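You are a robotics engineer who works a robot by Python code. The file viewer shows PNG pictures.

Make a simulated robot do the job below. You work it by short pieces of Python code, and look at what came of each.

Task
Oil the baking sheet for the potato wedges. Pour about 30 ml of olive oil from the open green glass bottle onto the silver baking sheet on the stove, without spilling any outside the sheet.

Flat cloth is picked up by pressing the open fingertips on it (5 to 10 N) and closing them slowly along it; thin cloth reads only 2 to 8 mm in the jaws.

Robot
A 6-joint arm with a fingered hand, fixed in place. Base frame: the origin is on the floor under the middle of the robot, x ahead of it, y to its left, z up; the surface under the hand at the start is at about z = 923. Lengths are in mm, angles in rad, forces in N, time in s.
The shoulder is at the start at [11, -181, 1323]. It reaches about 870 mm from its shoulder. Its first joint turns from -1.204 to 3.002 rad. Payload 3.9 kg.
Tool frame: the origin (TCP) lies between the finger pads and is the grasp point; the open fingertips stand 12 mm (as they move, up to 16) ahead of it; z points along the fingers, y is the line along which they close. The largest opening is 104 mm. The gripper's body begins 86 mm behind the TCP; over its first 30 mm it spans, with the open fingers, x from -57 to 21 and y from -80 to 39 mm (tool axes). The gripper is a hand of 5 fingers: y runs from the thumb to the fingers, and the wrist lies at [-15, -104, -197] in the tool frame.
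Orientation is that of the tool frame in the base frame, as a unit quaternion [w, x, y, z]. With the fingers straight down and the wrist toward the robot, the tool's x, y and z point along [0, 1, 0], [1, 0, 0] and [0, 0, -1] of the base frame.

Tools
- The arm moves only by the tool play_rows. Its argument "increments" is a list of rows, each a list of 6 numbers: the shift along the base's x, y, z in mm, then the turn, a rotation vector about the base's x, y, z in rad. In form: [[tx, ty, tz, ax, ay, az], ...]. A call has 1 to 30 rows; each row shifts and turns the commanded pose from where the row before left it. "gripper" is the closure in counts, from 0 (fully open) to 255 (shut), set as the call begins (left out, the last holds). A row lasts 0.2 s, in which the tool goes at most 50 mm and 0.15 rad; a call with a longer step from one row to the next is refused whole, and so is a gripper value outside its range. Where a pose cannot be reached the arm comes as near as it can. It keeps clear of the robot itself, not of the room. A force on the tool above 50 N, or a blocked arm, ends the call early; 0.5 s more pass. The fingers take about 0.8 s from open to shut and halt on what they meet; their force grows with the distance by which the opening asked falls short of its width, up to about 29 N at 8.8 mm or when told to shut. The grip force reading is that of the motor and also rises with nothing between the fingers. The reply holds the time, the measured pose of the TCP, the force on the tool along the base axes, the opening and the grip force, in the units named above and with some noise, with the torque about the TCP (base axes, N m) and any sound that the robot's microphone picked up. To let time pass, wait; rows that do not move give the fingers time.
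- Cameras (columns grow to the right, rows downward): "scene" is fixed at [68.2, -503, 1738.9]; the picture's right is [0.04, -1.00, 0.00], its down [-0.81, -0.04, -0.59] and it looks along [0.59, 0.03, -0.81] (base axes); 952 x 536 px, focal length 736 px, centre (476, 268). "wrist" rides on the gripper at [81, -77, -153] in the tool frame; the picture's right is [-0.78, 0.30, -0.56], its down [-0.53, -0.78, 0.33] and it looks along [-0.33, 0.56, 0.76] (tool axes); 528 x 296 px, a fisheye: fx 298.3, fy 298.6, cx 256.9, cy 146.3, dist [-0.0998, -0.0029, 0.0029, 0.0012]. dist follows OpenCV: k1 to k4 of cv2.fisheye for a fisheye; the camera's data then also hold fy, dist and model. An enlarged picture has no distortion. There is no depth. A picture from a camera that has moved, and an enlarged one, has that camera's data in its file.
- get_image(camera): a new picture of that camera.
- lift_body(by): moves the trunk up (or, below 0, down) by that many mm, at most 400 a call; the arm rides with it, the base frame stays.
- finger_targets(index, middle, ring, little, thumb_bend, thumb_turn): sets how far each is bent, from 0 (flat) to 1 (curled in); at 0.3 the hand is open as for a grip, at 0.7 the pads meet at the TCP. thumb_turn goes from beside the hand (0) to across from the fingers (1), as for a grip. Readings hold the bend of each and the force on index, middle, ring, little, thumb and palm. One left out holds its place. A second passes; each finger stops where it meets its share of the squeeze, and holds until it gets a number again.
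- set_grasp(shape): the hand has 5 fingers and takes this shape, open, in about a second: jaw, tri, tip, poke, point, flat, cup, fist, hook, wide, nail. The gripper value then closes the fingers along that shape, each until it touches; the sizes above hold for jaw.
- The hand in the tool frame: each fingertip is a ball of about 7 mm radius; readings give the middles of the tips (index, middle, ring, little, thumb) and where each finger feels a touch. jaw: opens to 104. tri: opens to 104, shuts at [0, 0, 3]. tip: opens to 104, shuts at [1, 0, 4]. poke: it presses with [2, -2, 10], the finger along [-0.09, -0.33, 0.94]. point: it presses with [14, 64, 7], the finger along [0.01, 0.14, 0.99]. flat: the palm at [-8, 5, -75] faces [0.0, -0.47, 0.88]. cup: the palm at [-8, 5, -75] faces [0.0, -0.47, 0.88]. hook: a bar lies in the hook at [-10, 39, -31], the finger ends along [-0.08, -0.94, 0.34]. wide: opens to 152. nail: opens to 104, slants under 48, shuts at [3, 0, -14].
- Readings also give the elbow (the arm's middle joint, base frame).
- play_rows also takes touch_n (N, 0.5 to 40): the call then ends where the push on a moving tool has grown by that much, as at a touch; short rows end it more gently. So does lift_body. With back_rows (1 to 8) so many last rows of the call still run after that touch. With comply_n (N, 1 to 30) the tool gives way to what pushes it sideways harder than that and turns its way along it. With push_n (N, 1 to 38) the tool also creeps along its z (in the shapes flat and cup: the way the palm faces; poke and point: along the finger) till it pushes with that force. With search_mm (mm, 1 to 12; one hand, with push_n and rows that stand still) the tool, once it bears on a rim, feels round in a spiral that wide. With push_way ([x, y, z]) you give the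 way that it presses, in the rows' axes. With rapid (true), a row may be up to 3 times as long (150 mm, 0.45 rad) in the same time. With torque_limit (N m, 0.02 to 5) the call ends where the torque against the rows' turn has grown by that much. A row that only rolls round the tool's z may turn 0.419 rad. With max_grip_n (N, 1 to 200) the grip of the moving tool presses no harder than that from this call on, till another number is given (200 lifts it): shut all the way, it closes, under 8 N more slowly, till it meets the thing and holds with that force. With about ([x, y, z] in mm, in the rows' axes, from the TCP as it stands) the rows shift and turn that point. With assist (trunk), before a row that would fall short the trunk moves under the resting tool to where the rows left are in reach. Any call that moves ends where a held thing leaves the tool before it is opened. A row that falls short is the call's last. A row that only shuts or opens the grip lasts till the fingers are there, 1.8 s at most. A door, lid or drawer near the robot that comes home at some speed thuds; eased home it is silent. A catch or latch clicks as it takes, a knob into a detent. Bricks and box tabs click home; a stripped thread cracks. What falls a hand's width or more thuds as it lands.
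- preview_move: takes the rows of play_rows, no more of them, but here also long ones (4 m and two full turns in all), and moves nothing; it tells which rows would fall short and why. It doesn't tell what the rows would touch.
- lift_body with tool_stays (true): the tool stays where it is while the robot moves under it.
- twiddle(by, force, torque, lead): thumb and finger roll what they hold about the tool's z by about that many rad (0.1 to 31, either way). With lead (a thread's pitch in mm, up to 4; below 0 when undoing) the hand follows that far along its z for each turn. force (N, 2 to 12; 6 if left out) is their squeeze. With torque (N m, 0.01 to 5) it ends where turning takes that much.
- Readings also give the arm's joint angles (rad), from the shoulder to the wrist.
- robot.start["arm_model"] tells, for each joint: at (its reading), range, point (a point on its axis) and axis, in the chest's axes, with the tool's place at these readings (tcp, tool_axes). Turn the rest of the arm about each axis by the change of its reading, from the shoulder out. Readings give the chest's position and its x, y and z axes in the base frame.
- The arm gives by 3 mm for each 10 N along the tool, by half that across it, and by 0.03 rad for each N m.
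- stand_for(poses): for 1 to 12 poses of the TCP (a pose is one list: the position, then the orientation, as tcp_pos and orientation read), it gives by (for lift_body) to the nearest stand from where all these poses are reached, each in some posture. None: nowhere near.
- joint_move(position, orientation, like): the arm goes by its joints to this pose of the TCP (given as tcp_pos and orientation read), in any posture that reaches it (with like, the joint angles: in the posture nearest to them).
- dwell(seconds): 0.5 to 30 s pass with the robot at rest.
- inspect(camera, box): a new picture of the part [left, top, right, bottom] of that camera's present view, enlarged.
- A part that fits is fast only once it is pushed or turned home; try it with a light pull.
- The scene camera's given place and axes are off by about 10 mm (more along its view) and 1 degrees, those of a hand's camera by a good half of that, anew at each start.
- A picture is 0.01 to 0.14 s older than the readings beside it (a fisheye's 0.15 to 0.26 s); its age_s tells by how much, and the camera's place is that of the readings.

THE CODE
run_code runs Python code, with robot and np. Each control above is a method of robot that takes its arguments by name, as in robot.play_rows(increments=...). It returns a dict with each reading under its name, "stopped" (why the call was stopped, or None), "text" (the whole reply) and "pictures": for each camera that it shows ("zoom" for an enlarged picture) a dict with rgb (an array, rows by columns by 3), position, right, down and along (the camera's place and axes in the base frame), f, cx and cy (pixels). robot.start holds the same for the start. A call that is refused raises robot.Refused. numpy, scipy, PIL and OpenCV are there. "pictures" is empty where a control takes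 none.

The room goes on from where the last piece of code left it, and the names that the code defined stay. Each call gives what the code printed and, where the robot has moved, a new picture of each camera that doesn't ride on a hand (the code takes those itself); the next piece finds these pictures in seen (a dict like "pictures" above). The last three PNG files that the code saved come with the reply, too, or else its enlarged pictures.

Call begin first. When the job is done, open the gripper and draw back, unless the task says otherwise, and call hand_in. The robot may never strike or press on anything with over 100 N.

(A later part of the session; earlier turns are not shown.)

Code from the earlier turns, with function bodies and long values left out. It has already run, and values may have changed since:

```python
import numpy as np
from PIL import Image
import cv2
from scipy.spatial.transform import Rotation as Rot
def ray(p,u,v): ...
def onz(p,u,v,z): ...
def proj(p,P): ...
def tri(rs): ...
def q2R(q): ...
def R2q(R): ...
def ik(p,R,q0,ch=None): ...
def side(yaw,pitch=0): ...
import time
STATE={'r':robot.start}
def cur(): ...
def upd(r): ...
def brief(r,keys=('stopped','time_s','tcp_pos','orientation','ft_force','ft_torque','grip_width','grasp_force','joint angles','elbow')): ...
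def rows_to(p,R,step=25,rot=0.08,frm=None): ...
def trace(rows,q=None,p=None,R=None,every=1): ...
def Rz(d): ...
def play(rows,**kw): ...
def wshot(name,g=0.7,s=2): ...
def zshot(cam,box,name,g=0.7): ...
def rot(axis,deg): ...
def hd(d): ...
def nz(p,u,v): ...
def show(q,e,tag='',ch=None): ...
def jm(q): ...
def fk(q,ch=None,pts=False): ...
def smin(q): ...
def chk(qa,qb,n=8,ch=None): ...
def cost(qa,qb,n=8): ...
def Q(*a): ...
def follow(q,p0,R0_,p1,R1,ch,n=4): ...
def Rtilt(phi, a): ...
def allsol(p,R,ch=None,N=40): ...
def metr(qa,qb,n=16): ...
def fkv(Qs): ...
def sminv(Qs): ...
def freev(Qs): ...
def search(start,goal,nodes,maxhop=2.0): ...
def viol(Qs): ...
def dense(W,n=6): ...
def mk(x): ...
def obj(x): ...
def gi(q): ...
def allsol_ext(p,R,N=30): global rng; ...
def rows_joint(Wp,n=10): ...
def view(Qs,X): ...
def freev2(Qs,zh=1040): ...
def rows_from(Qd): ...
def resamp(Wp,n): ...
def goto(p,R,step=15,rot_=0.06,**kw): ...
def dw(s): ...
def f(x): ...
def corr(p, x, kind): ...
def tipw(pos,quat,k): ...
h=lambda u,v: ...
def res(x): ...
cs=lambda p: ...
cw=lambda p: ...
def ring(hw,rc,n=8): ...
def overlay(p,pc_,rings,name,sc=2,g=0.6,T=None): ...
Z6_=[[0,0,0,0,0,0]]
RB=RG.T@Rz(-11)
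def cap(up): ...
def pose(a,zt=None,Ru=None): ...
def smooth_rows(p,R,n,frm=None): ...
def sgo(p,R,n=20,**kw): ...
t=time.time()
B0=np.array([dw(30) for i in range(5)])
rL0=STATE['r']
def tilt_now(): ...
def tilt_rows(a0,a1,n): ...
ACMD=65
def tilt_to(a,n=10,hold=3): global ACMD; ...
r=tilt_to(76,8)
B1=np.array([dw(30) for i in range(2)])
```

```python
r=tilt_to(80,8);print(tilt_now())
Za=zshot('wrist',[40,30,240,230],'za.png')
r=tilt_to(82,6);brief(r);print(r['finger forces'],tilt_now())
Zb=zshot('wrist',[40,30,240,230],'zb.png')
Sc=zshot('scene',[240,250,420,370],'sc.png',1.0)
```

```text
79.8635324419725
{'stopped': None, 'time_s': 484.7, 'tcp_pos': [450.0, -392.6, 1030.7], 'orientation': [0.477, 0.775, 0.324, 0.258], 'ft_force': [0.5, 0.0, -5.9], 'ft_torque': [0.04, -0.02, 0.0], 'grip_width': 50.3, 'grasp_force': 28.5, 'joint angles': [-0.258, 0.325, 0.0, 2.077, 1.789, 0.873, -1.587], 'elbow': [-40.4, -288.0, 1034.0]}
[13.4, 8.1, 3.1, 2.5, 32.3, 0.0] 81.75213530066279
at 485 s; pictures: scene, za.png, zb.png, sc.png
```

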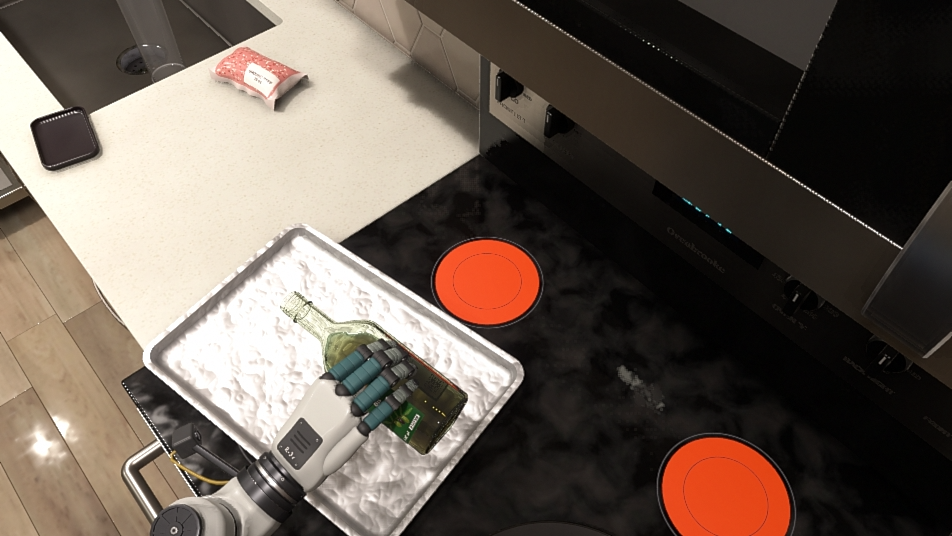

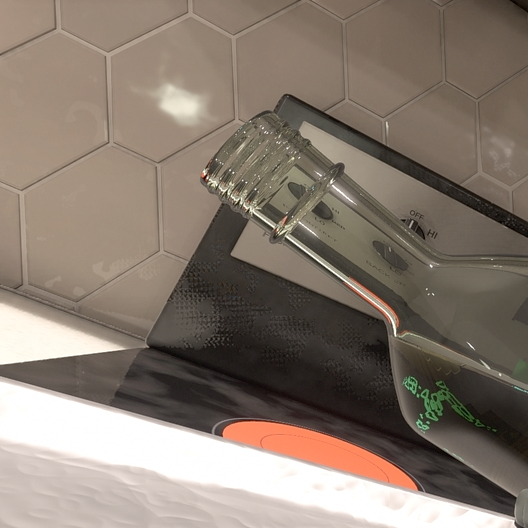

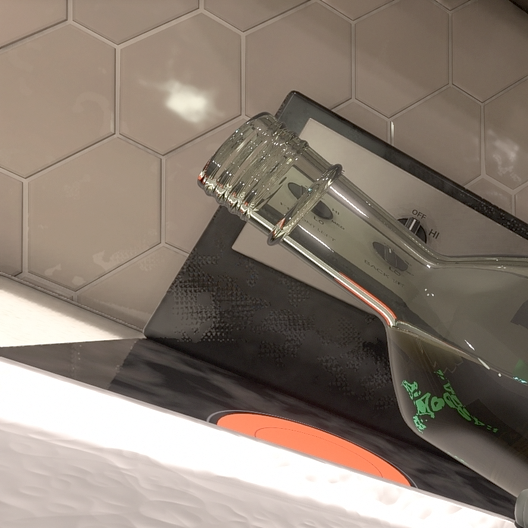

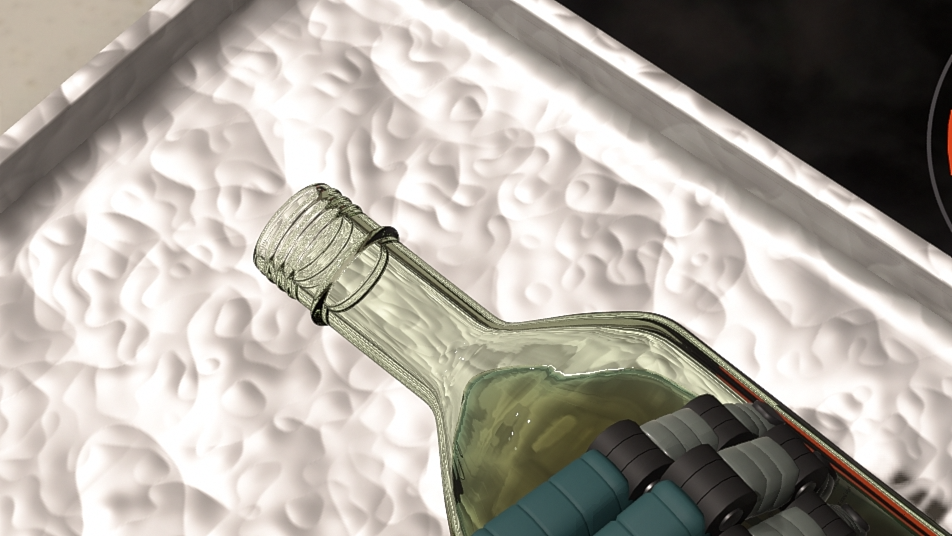

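```python
B2=np.array([dw(30) for i in range(4)]);print(B2,B2.mean(0))
Za=zshot('wrist',[40,30,240,230],'za.png')
r=tilt_to(83.5,6,hold=6);print(r['finger forces'],tilt_now())
Zb=zshot('wrist',[40,30,240,230],'zb.png')
Sc=zshot('scene',[240,250,420,370],'sc.png',1.0)
```

```text
[[-0.02 -0.01 -5.35]
 [ 0.    0.01 -5.38]
 [-0.03 -0.02 -5.36]
 [ 0.01  0.03 -5.37]] [-0.01   0.002 -5.365]
[15.7, 8.6, 3.2, 1.4, 34.1, 0.0] 83.13242095413675
at 608 s; pictures: scene, za.png, zb.png, sc.png
```

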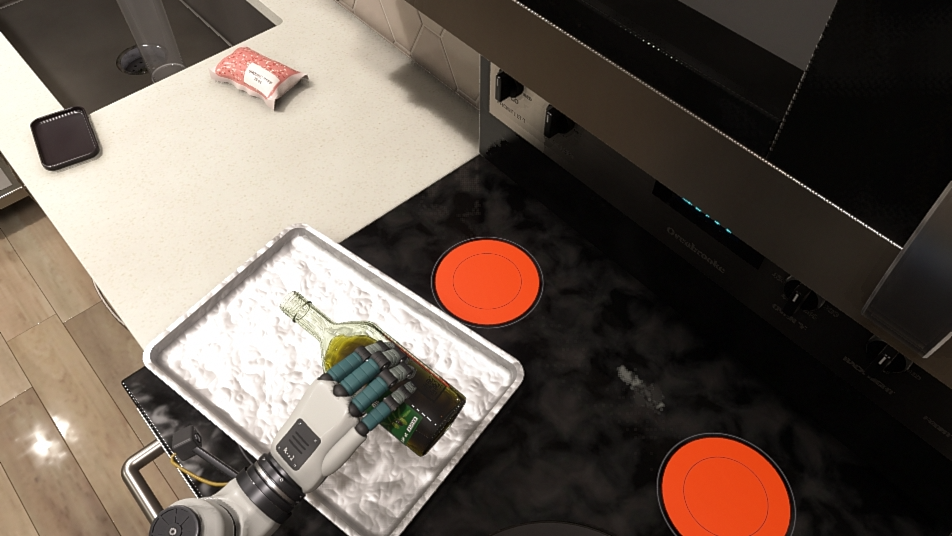

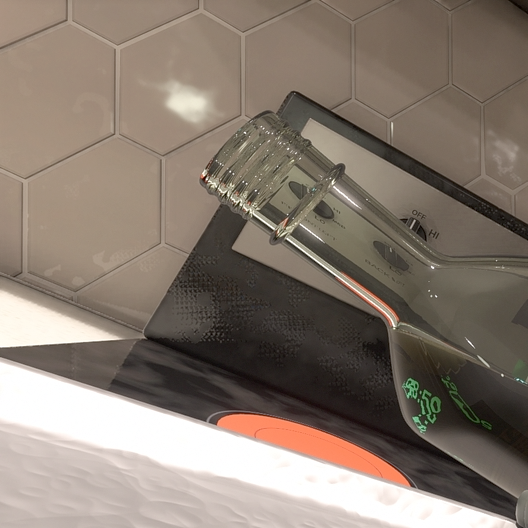

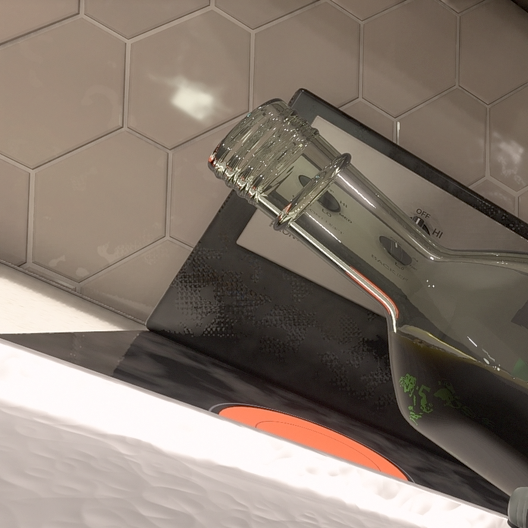

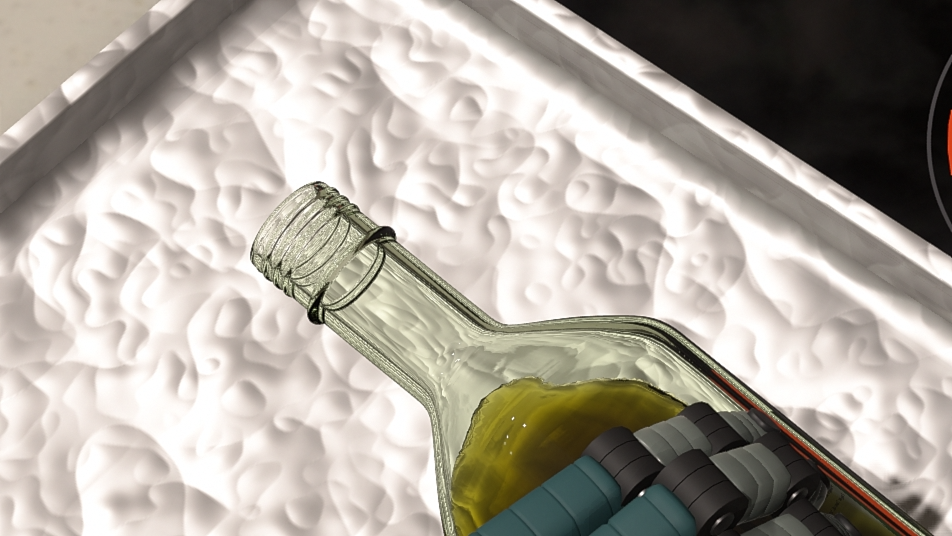

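```python
def strip(ims,name,g=0.7):
    Image.fromarray((255*(np.concatenate(ims,1)/255.)**g).astype(np.uint8)).save(name)
ims=[]
for i in range(4):
    f=dw(2);r=STATE['r'];print(f,r['finger forces'],r['grip_width'],r['grasp_force'],round(tilt_now(),2))
    ims.append(robot.inspect(camera='wrist',box=[40,30,240,230])['pictures']['zoom']['rgb'][60:420,170:528])
strip(ims,'st.png')
print(r['text'])
Sc=zshot('scene',[240,250,420,370],'sc.png',1.0)
```

```text
[ 0.05 -0.06 -5.45] [15.7, 8.7, 3.2, 2.1, 34.5, 0.0] 49.6 29.1 83.05
[ 0.15 -0.14 -5.3 ] [15.6, 8.7, 3.3, 2.4, 34.9, 0.1] 49.6 28.9 83.05
[ 0.08  0.11 -5.3 ] [15.6, 8.7, 3.3, 2.3, 34.9, 0.0] 49.6 29.3 83.05
[-0.01 -0.03 -5.28] [15.5, 8.8, 3.7, 2.8, 35.8, 0.1] 49.3 28.7 83.05
time_s: 615.8
tcp_pos: [449.2, -390.4, 1027.1]
orientation: [0.482, 0.772, 0.331, 0.251]
ft_force: [-0.4, 0.0, -4.9]
mean force: [-0.01, -0.03, -5.28]
ft_torque: [0.07, 0.0, -0.03]
grip_width: 49.3
grasp_force: 28.7
shape: jaw
bend: [0.49, 0.49, 0.5, 0.53, 0.54, 0.99]
finger forces: [15.5, 8.8, 3.7, 2.8, 35.8, 0.1]
fingertips: [[6.2, 33.8, 3.9], [-11.1, 33.7, 3.9], [-27.1, 32.8, 0.9], [-43.3, 32.0, -13.6], [1.3, -39.1, 3.1]]
touch: [[5.2, 30.0, 4.0], [-11.0, 29.7, 3.6], [-27.9, 28.8, 1.3], [-42.4, 27.0, -12.0], [1.0, -34.8, 2.0]]
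joint angles: [-0.26, 0.316, 0.0, 2.072, 1.773, 0.862, -1.599]
elbow: [-44.3, -286.3, 1038.2]
trunk travel left (down, up): [-451.0, 7.0]
chest position: [-29.9, -4.4, 1347.0]
chest axes: [[1.0, 0.0, -0.0005], [0.0, 1.0, 0.0031], [0.0005, -0.0031, 1.0]]
at 616 s; pictures: scene, st.png, sc.png
```

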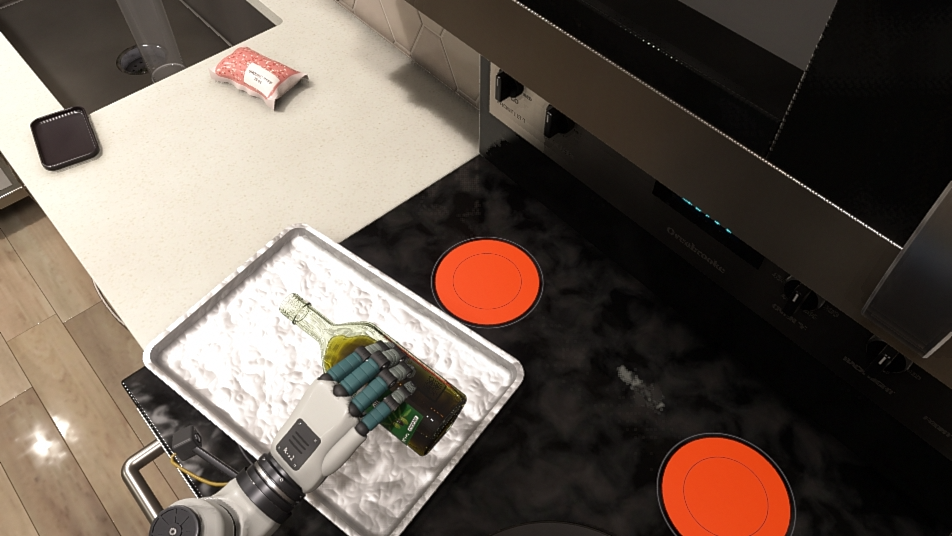

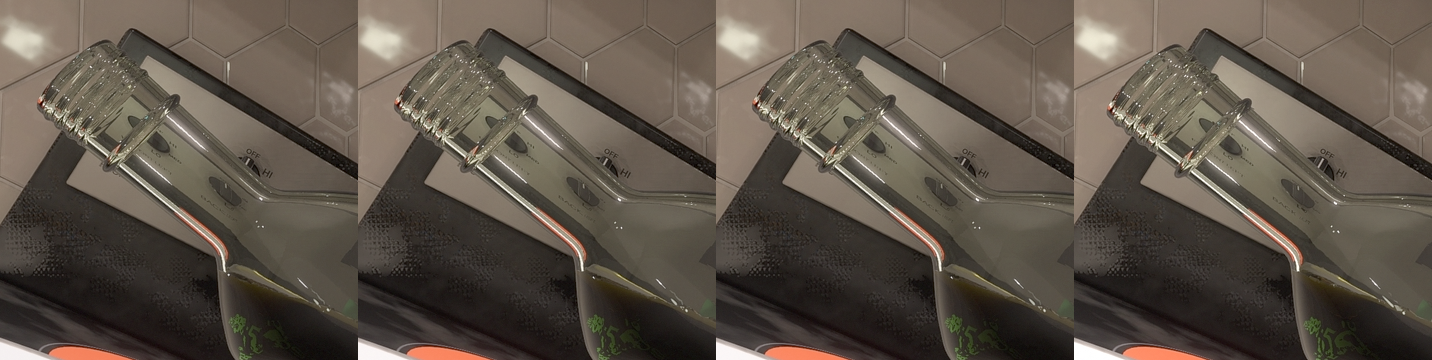

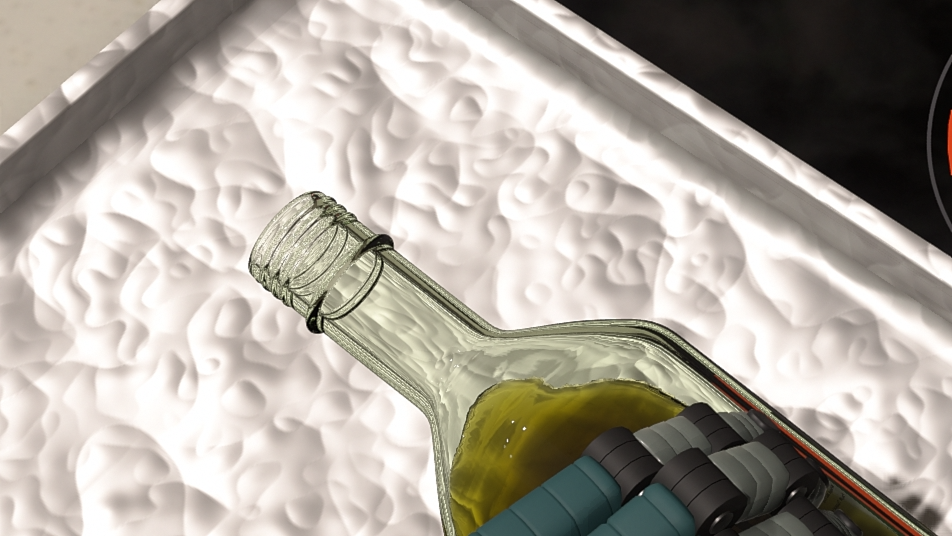

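```python
BOX=[240,250,420,370]
def sview(): return robot.inspect(camera='scene',box=BOX)['pictures']['zoom']
def wview(): return robot.inspect(camera='wrist',box=[20,30,260,296])['pictures']['zoom']
def yellow(im):
    a=im.astype(int);return (a[...,1]-a[...,2]>45)&(a[...,0]-a[...,2]>50)&(a[...,0]<a[...,1]*1.4)
yy,xx=np.mgrid[:536,:952]
sax=((280-xx)*0.76+(235-yy)*0.65)/3.75    # mm along the neck, about 0 at the mouth
def front(p):
    mk_=cv2.morphologyEx(yellow(p['rgb']).astype(np.uint8),cv2.MORPH_OPEN,np.ones((3,3),np.uint8))>0
    lat=np.abs((280-xx)*0.65-(235-yy)*0.76)/3.75
    neck=mk_&(lat<18);out_=mk_&(xx<420)&(lat>=18)
    return (round(float(np.percentile(sax[neck],99.8)),1) if neck.any() else None),int(out_.sum())
print(proj(cs(Sc),[[527,-282,925]]),front(Sc))
ims=[];wi=[]
for a in (84,84.5):
    r=tilt_to(a,3,hold=6);p=sview();w=wview();fr=front(p);print(a,round(tilt_now(),2),fr,r['finger forces'])
    ims.append(p['rgb'][130:536,150:620]);wi.append(w['rgb'])
    if fr[0]>-15 or fr[1]>50:
        tilt_to(81,4);break
strip(ims,'st.png',1.0);strip(wi,'sw.png')
```

```text
[[395.119 469.38 ]] (-69.0, 0)
84 83.65 (-69.8, 0) [15.6, 9.1, 3.2, 2.0, 35.1, 0.0]
84.5 84.54 (-67.8, 0) [15.5, 9.2, 3.2, 2.1, 35.1, 0.0]
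at 620 s; pictures: scene, st.png, sw.png
```

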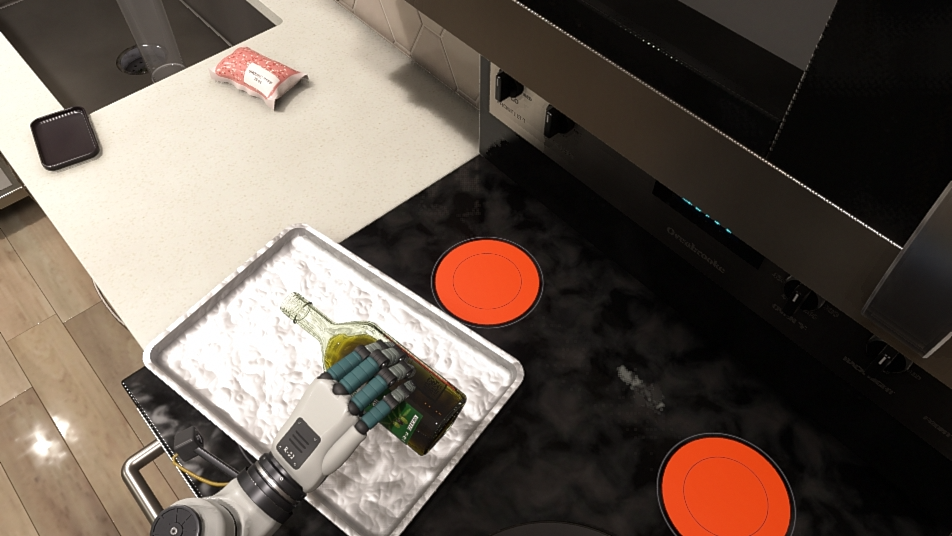

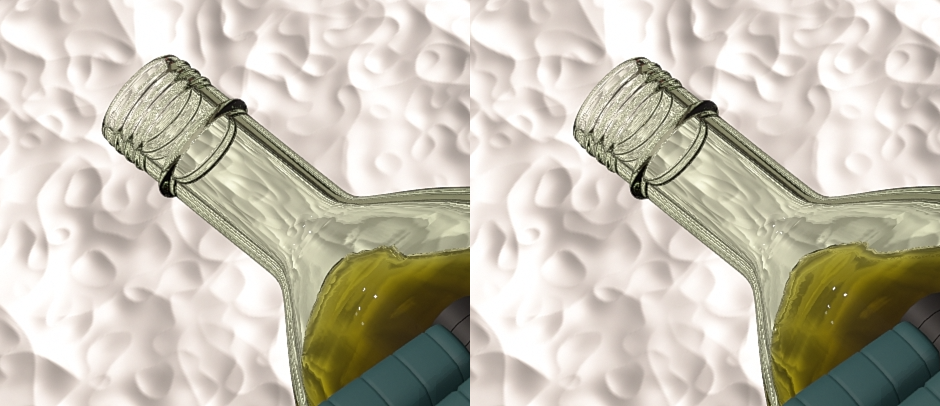

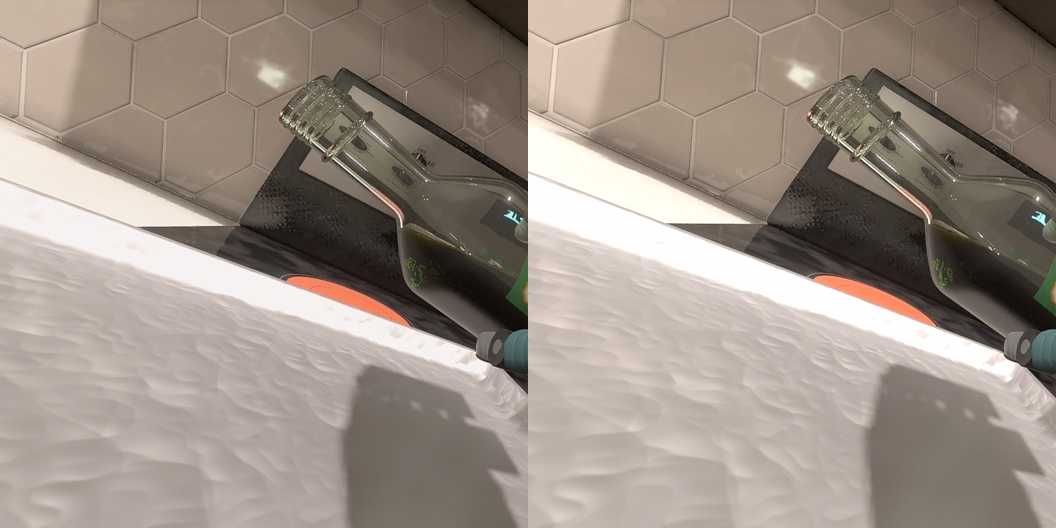

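```python
ref=p['rgb'].astype(int)
gb0=cv2.GaussianBlur((ref[...,1]-ref[...,2]).astype(np.float32),(0,0),2)
bott=cv2.dilate(((gb0>12)|(ref.max(2)<90)).astype(np.uint8),np.ones((35,35),np.uint8))>0
def puddle(p):
    a=p['rgb'].astype(np.float32);gb=cv2.GaussianBlur(a[...,1]-a[...,2],(0,0),2)
    return int(((gb-gb0>10)&~bott&(xx<560)).sum())
ims=[];wi=[]
for a in (85,85.5,86,86.5):
    r=tilt_to(a,3,hold=5);p=sview();w=wview();fr=front(p);pd=puddle(p);print(a,round(tilt_now(),2),fr,pd,r['finger forces'],r['time_s'])
    ims.append(p['rgb'][130:536,150:560]);wi.append(w['rgb'][:,170:])
    if fr[0]>-40 or pd>100:
        tilt_to(82,4);print('back');break
strip(ims,'st.png',1.0);strip(wi,'sw.png')
```

```text
85 84.54 (-68.9, 0) 0 [15.5, 9.1, 3.2, 2.1, 35.1, 0.0] 621.2
85.5 85.4 (-68.1, 0) 0 [15.7, 9.2, 3.2, 2.1, 35.1, 0.0] 623.1
86 85.9 (-66.3, 0) 0 [15.7, 9.2, 3.2, 2.1, 35.1, 0.0] 624.8
86.5 86.24 (-66.2, 0) 0 [15.5, 9.2, 3.2, 2.1, 35.1, 0.1] 626.5
at 627 s; pictures: scene, st.png, sw.png
```

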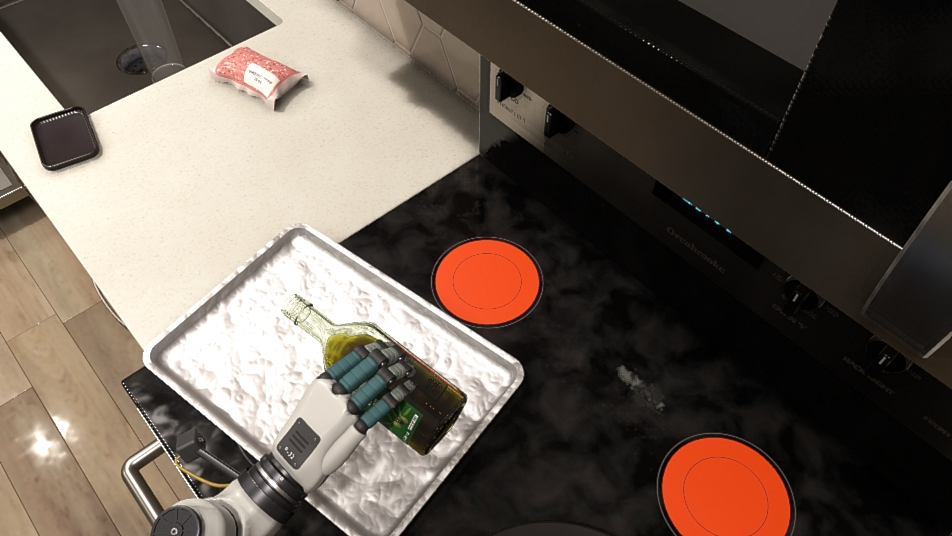

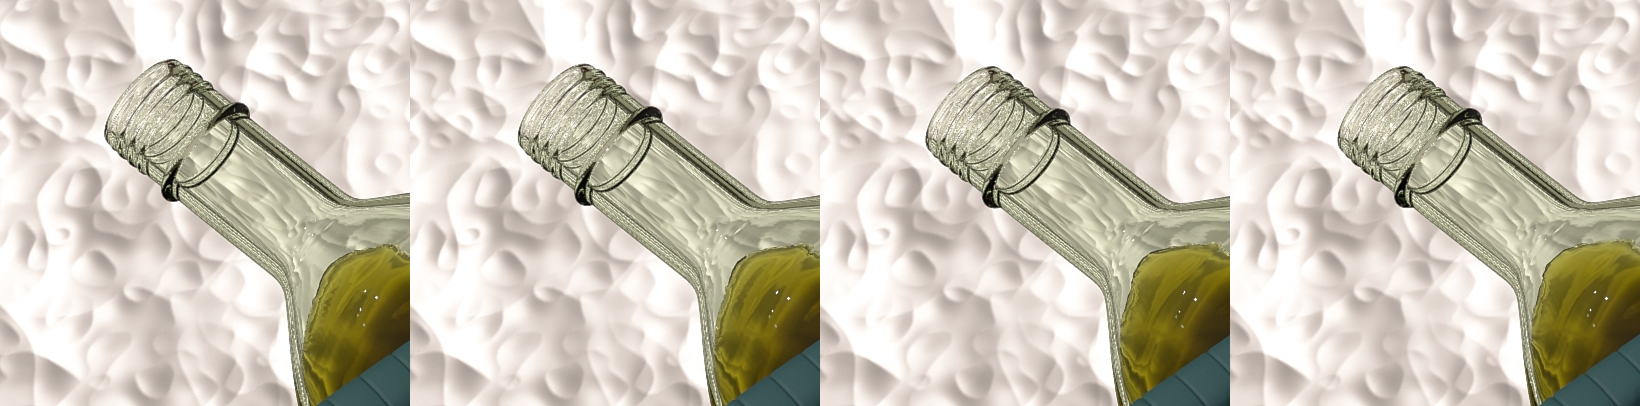

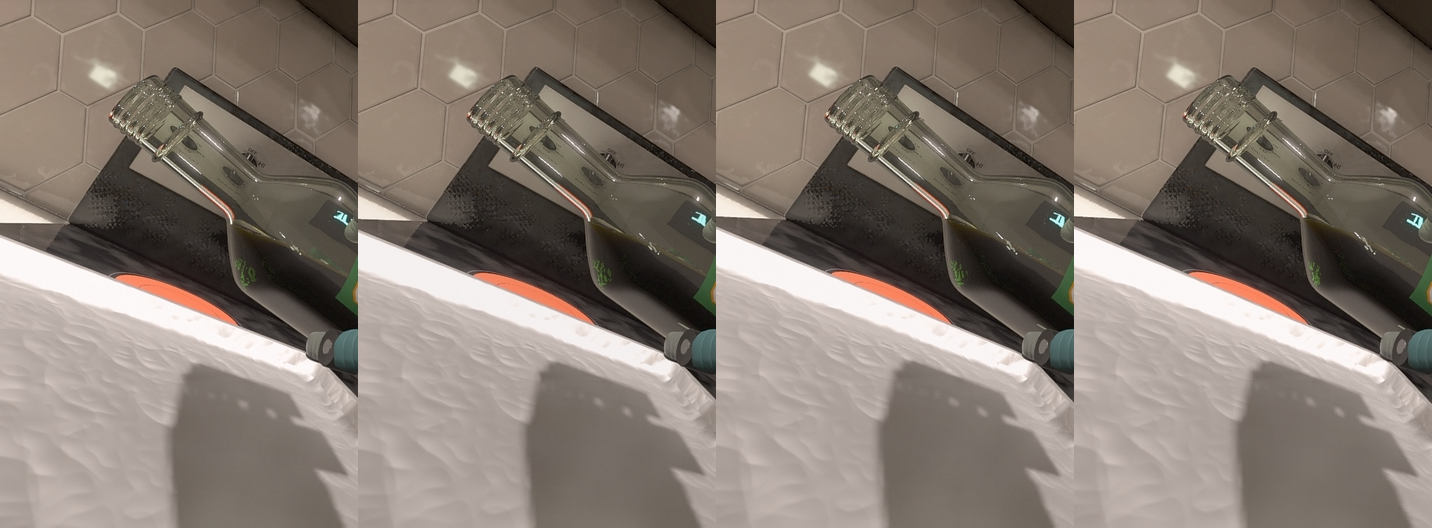

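```python
ims=[];wi=[]
for a in (87,87.5,88,88.5):
    r=tilt_to(a,3,hold=5);p=sview();w=wview();fr=front(p);pd=puddle(p);print(a,round(tilt_now(),2),fr,pd,r['finger forces'],r['time_s'])
    ims.append(p['rgb'][130:536,150:560]);wi.append(w['rgb'][:,170:])
    if fr[0]>-40 or pd>100:
        tilt_to(84,4);print('back');break
strip(ims,'st.png',1.0);strip(wi,'sw.png')
```

```text
87 86.86 (-65.5, 0) 0 [15.5, 9.2, 3.3, 2.1, 35.1, 0.0] 628.2
87.5 87.38 (-65.1, 0) 0 [15.6, 9.1, 3.1, 2.1, 35.1, 0.0] 629.9
88 87.65 (-64.6, 0) 0 [15.5, 9.2, 3.2, 2.1, 35.1, 0.1] 631.6
88.5 88.17 (-61.2, 0) 0 [15.5, 9.2, 3.3, 2.1, 35.0, 0.0] 633.3
at 633 s; pictures: scene, st.png, sw.png
```

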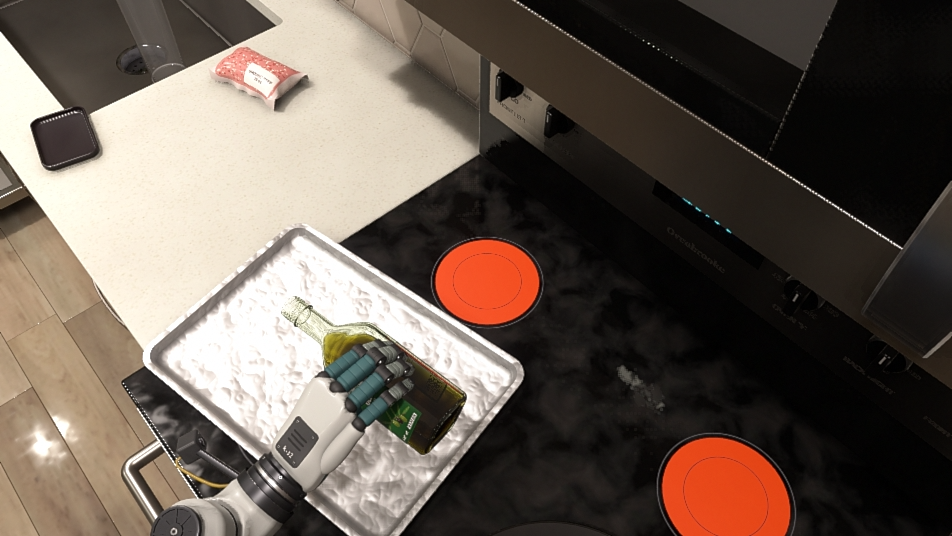

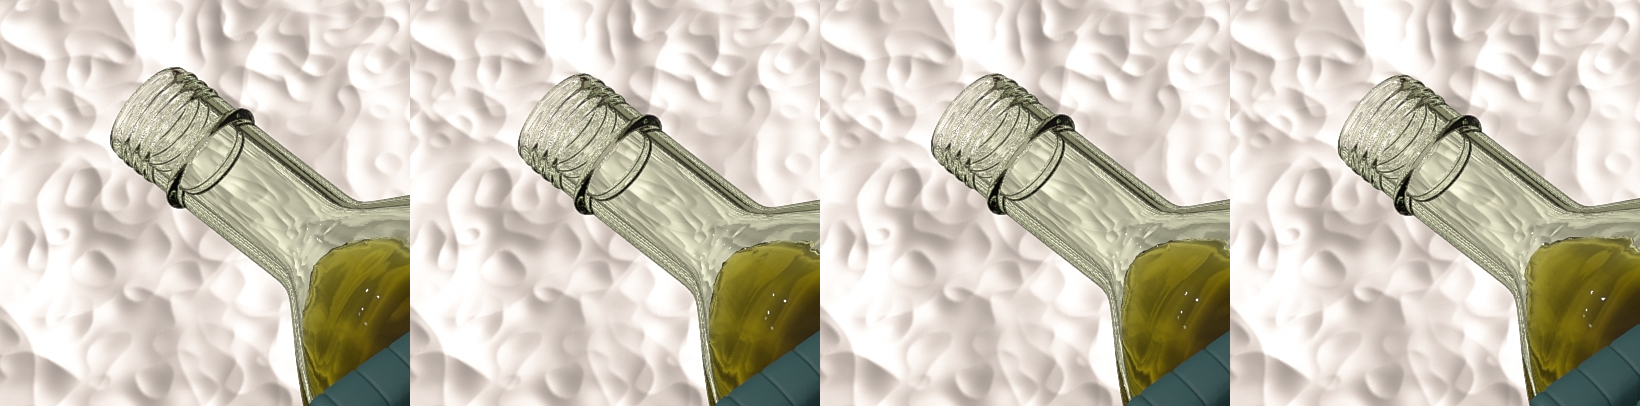

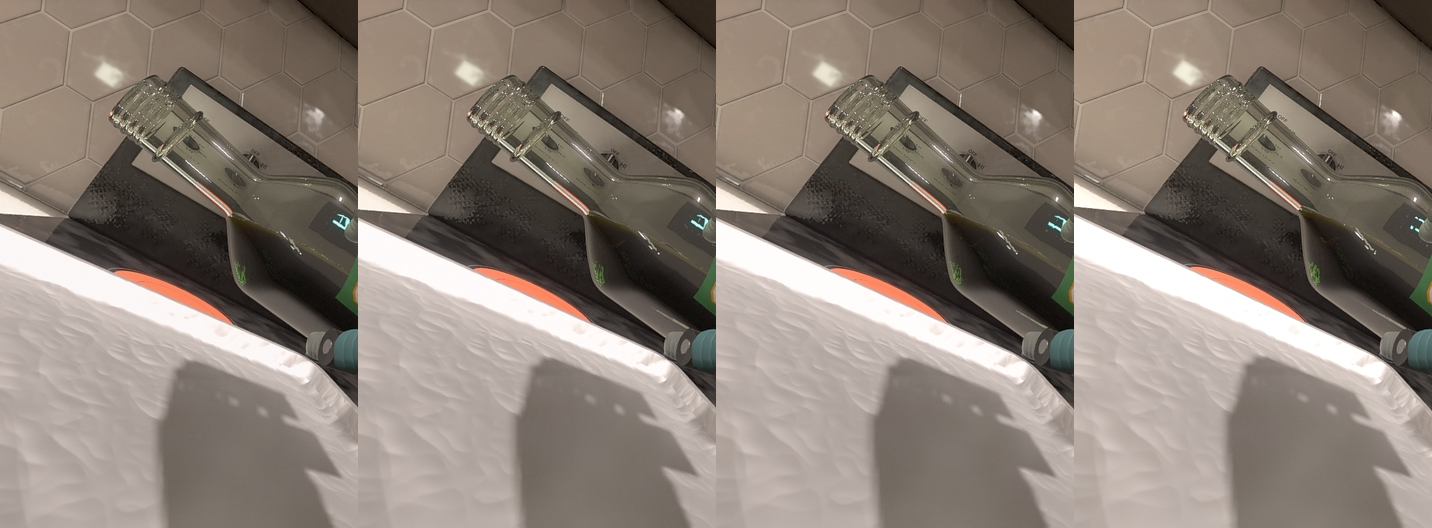

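```python
ims=[];wi=[]
for a in (89,89.5,90,90.5):
    r=tilt_to(a,3,hold=5);p=sview();w=wview();fr=front(p);pd=puddle(p);print(a,round(tilt_now(),2),fr,pd,r['finger forces'],r['time_s'])
    ims.append(p['rgb'][130:536,150:560]);wi.append(w['rgb'][:,170:])
    if fr[0]>-35 or pd>100:
        tilt_to(86,4);print('back');break
strip(ims,'st.png',1.0);strip(wi,'sw.png')
```

```text
89 88.79 (-57.6, 0) 0 [15.6, 9.1, 3.2, 2.1, 35.1, 0.1] 635.0
89.5 89.13 (-54.4, 0) 0 [15.5, 9.1, 3.2, 2.1, 35.2, 0.0] 636.7
90 89.74 (-48.6, 0) 0 [15.6, 9.1, 3.1, 2.1, 35.0, 0.1] 638.4
90.5 90.01 (-44.7, 0) 0 [15.5, 9.1, 3.3, 2.1, 35.1, 0.1] 640.1
at 640 s; pictures: scene, st.png, sw.png
```

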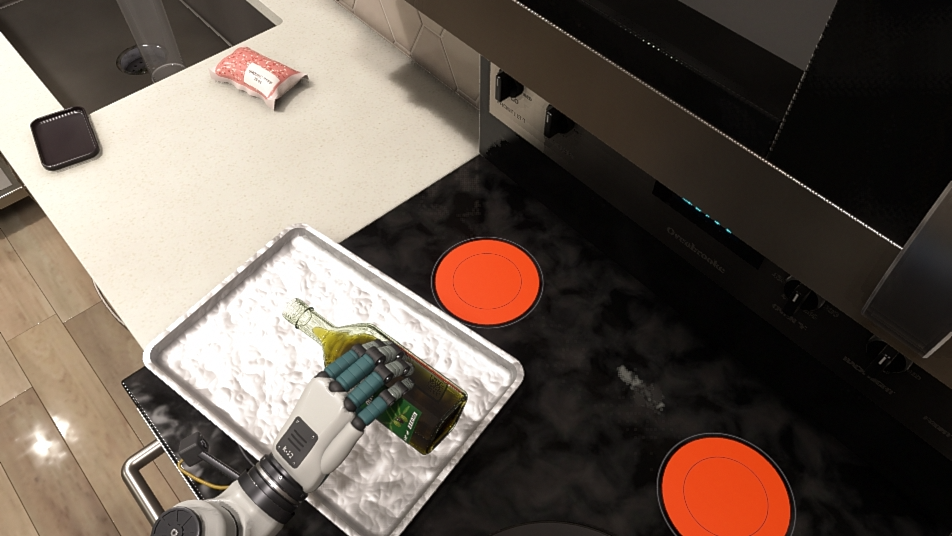

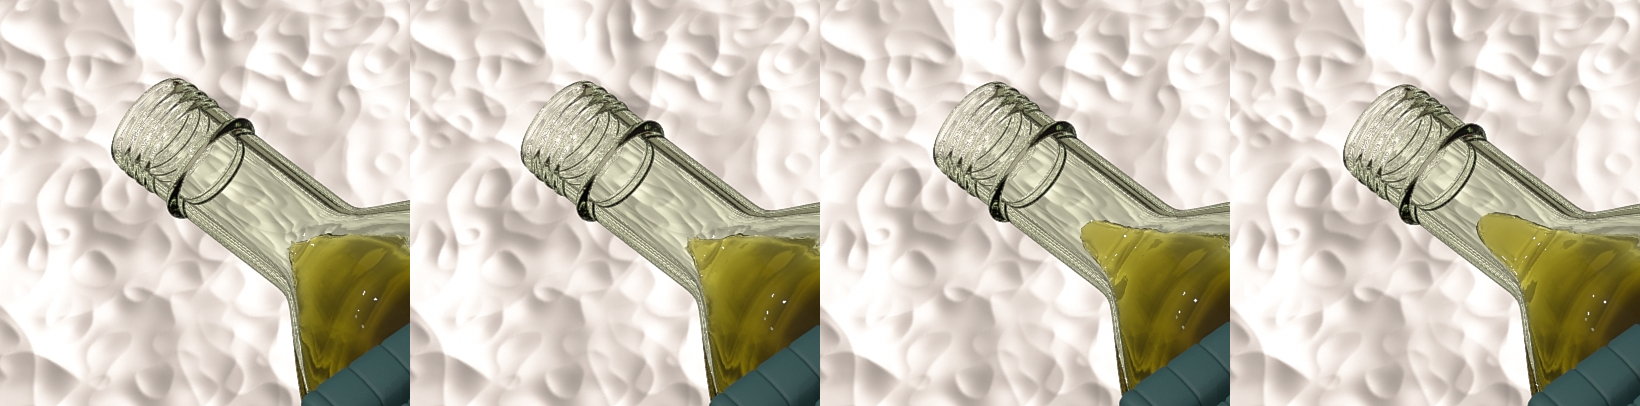

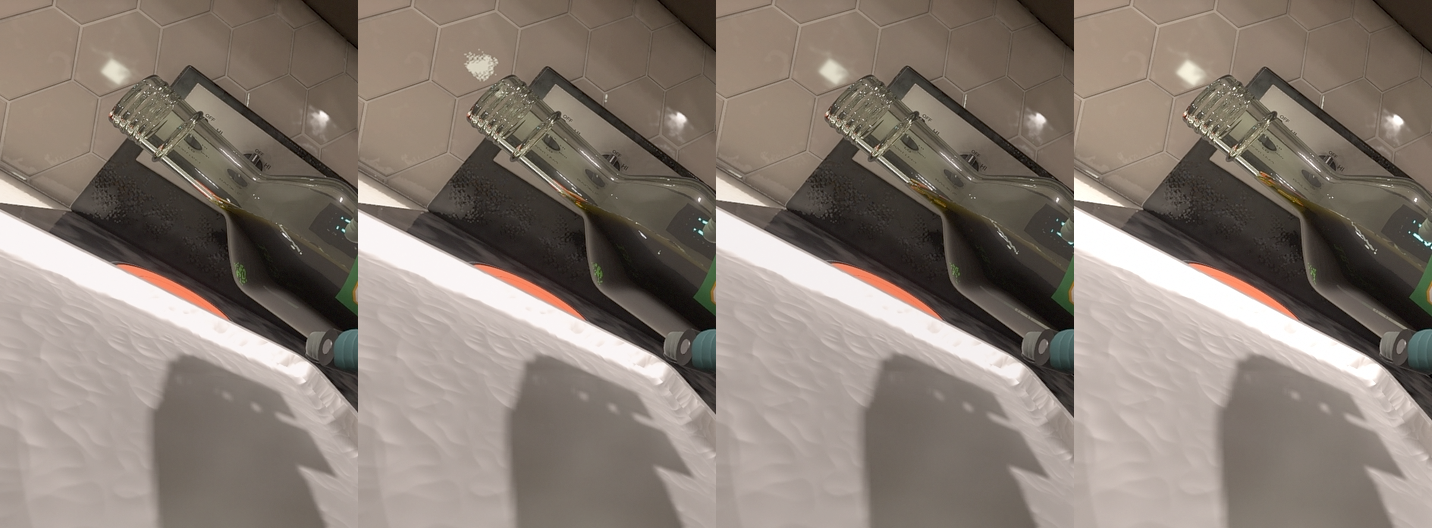

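```python
ims=[];wi=[];LOG=[]
for a in (91,91.4,91.8,92.2,92.6,93.0):
    r=tilt_to(a,2,hold=5);p=sview();w=wview();fr=front(p);pd=puddle(p);print(a,round(tilt_now(),2),fr,pd,r['finger forces'],r['time_s'])
    ims.append(p['rgb'][130:536,150:560]);wi.append(w['rgb'][:,170:])
    if fr[0]>-9 or pd>100:
        tilt_to(88,4);print('back');break
strip(ims[-4:],'st.png',1.0);strip(wi[-4:],'sw.png')
```

```text
91 90.66 (-34.7, 0) 0 [15.6, 9.3, 3.2, 2.2, 35.1, 0.0] 641.6
91.4 91.22 (-26.9, 0) 0 [15.5, 9.2, 3.2, 2.1, 35.2, 0.1] 643.1
91.8 91.49 (-16.7, 0) 0 [15.5, 9.2, 3.2, 2.1, 35.1, 0.0] 644.6
92.2 92.18 (-12.3, 1480) 2748 [15.5, 9.3, 3.2, 2.1, 35.1, 0.1] 646.1
back
at 650 s; pictures: scene, st.png, sw.png
```

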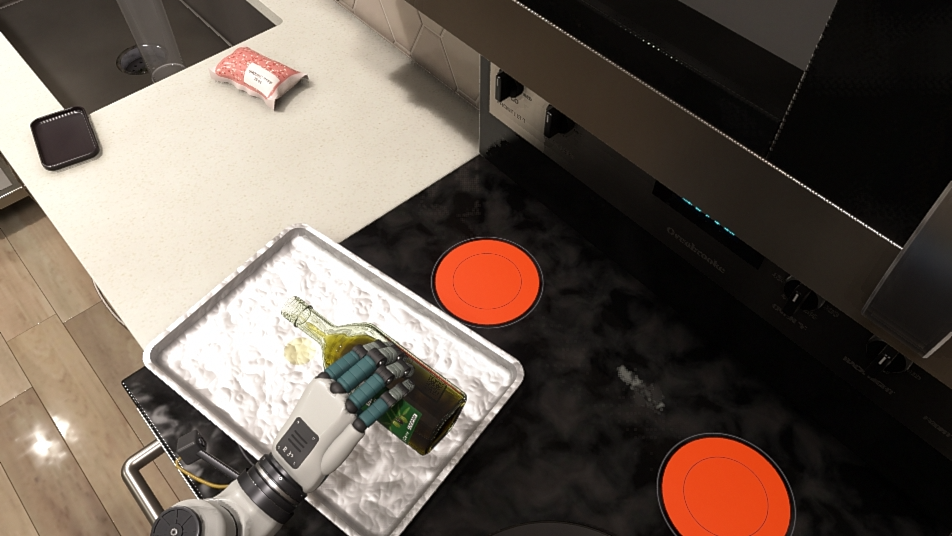

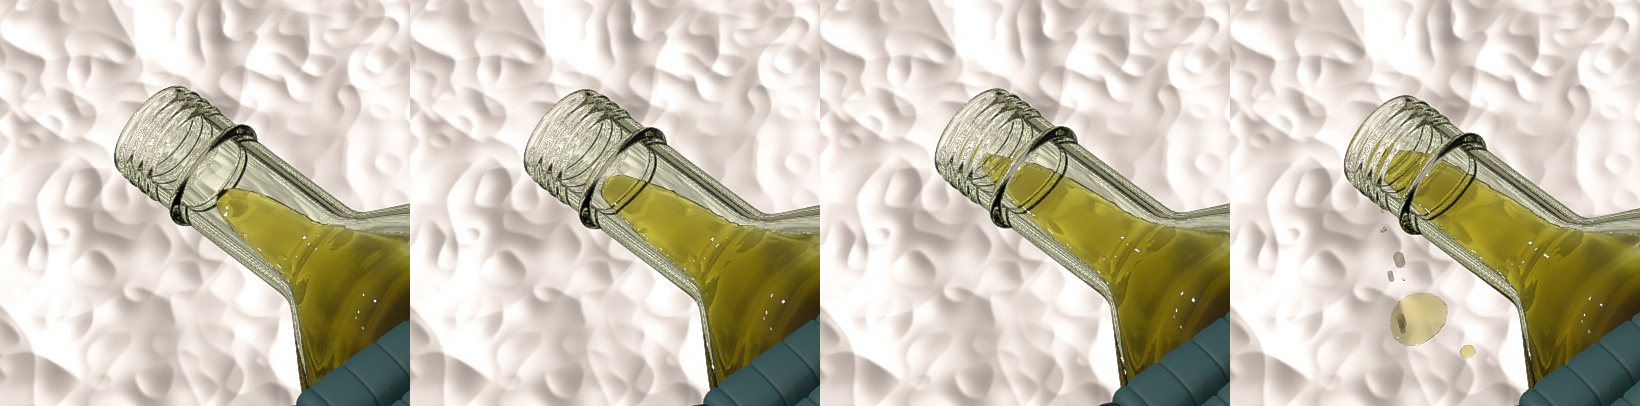

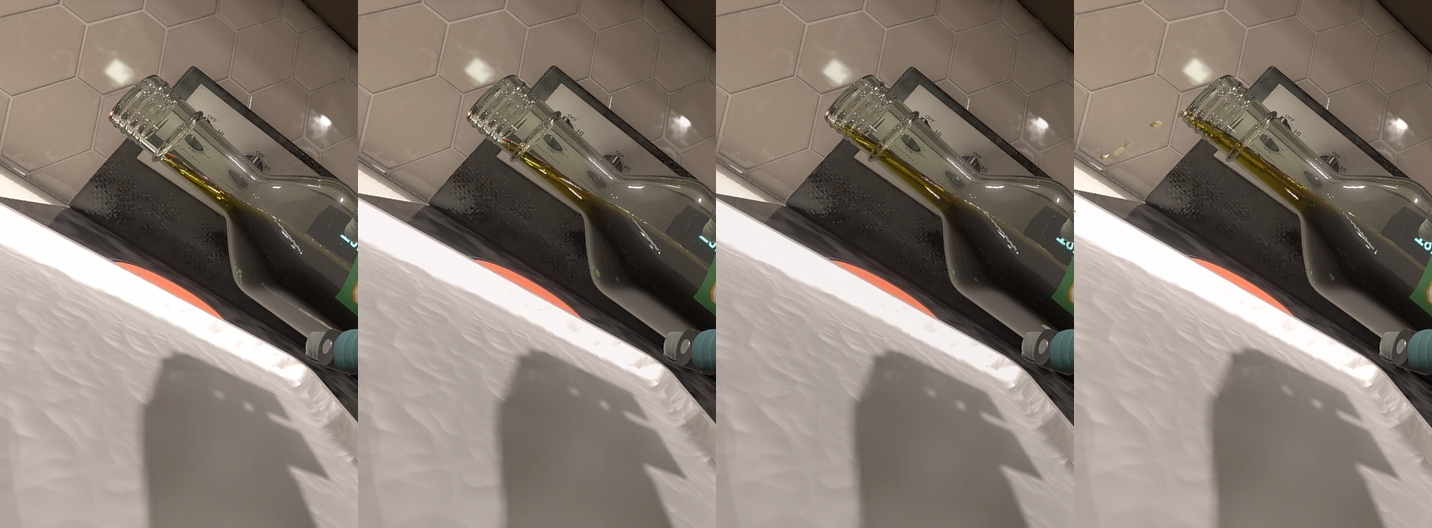

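```python
tilt_to(85,4)
BIG=[140,215,440,480]
def area(p,save=None):
    a=p['rgb'].astype(np.float32);gb=cv2.GaussianBlur((a[...,1]-a[...,2])/(a[...,1]+1),(0,0),1.2)
    return gb
Pa=zshot('scene',[230,280,390,400],'pa.png',1.0)
print(dw(30),dw(30),STATE['r']['finger forces'],tilt_now())
Pb=zshot('scene',[230,280,390,400],'pb.png',1.0)
w=wshot('w.png')
```

```text
[-0.01 -0.01 -5.41] [ 0.01  0.06 -5.31] [15.6, 9.2, 3.2, 2.1, 35.0, 0.0] 84.75202262582862
at 712 s; pictures: scene, pa.png, pb.png, w.png
```

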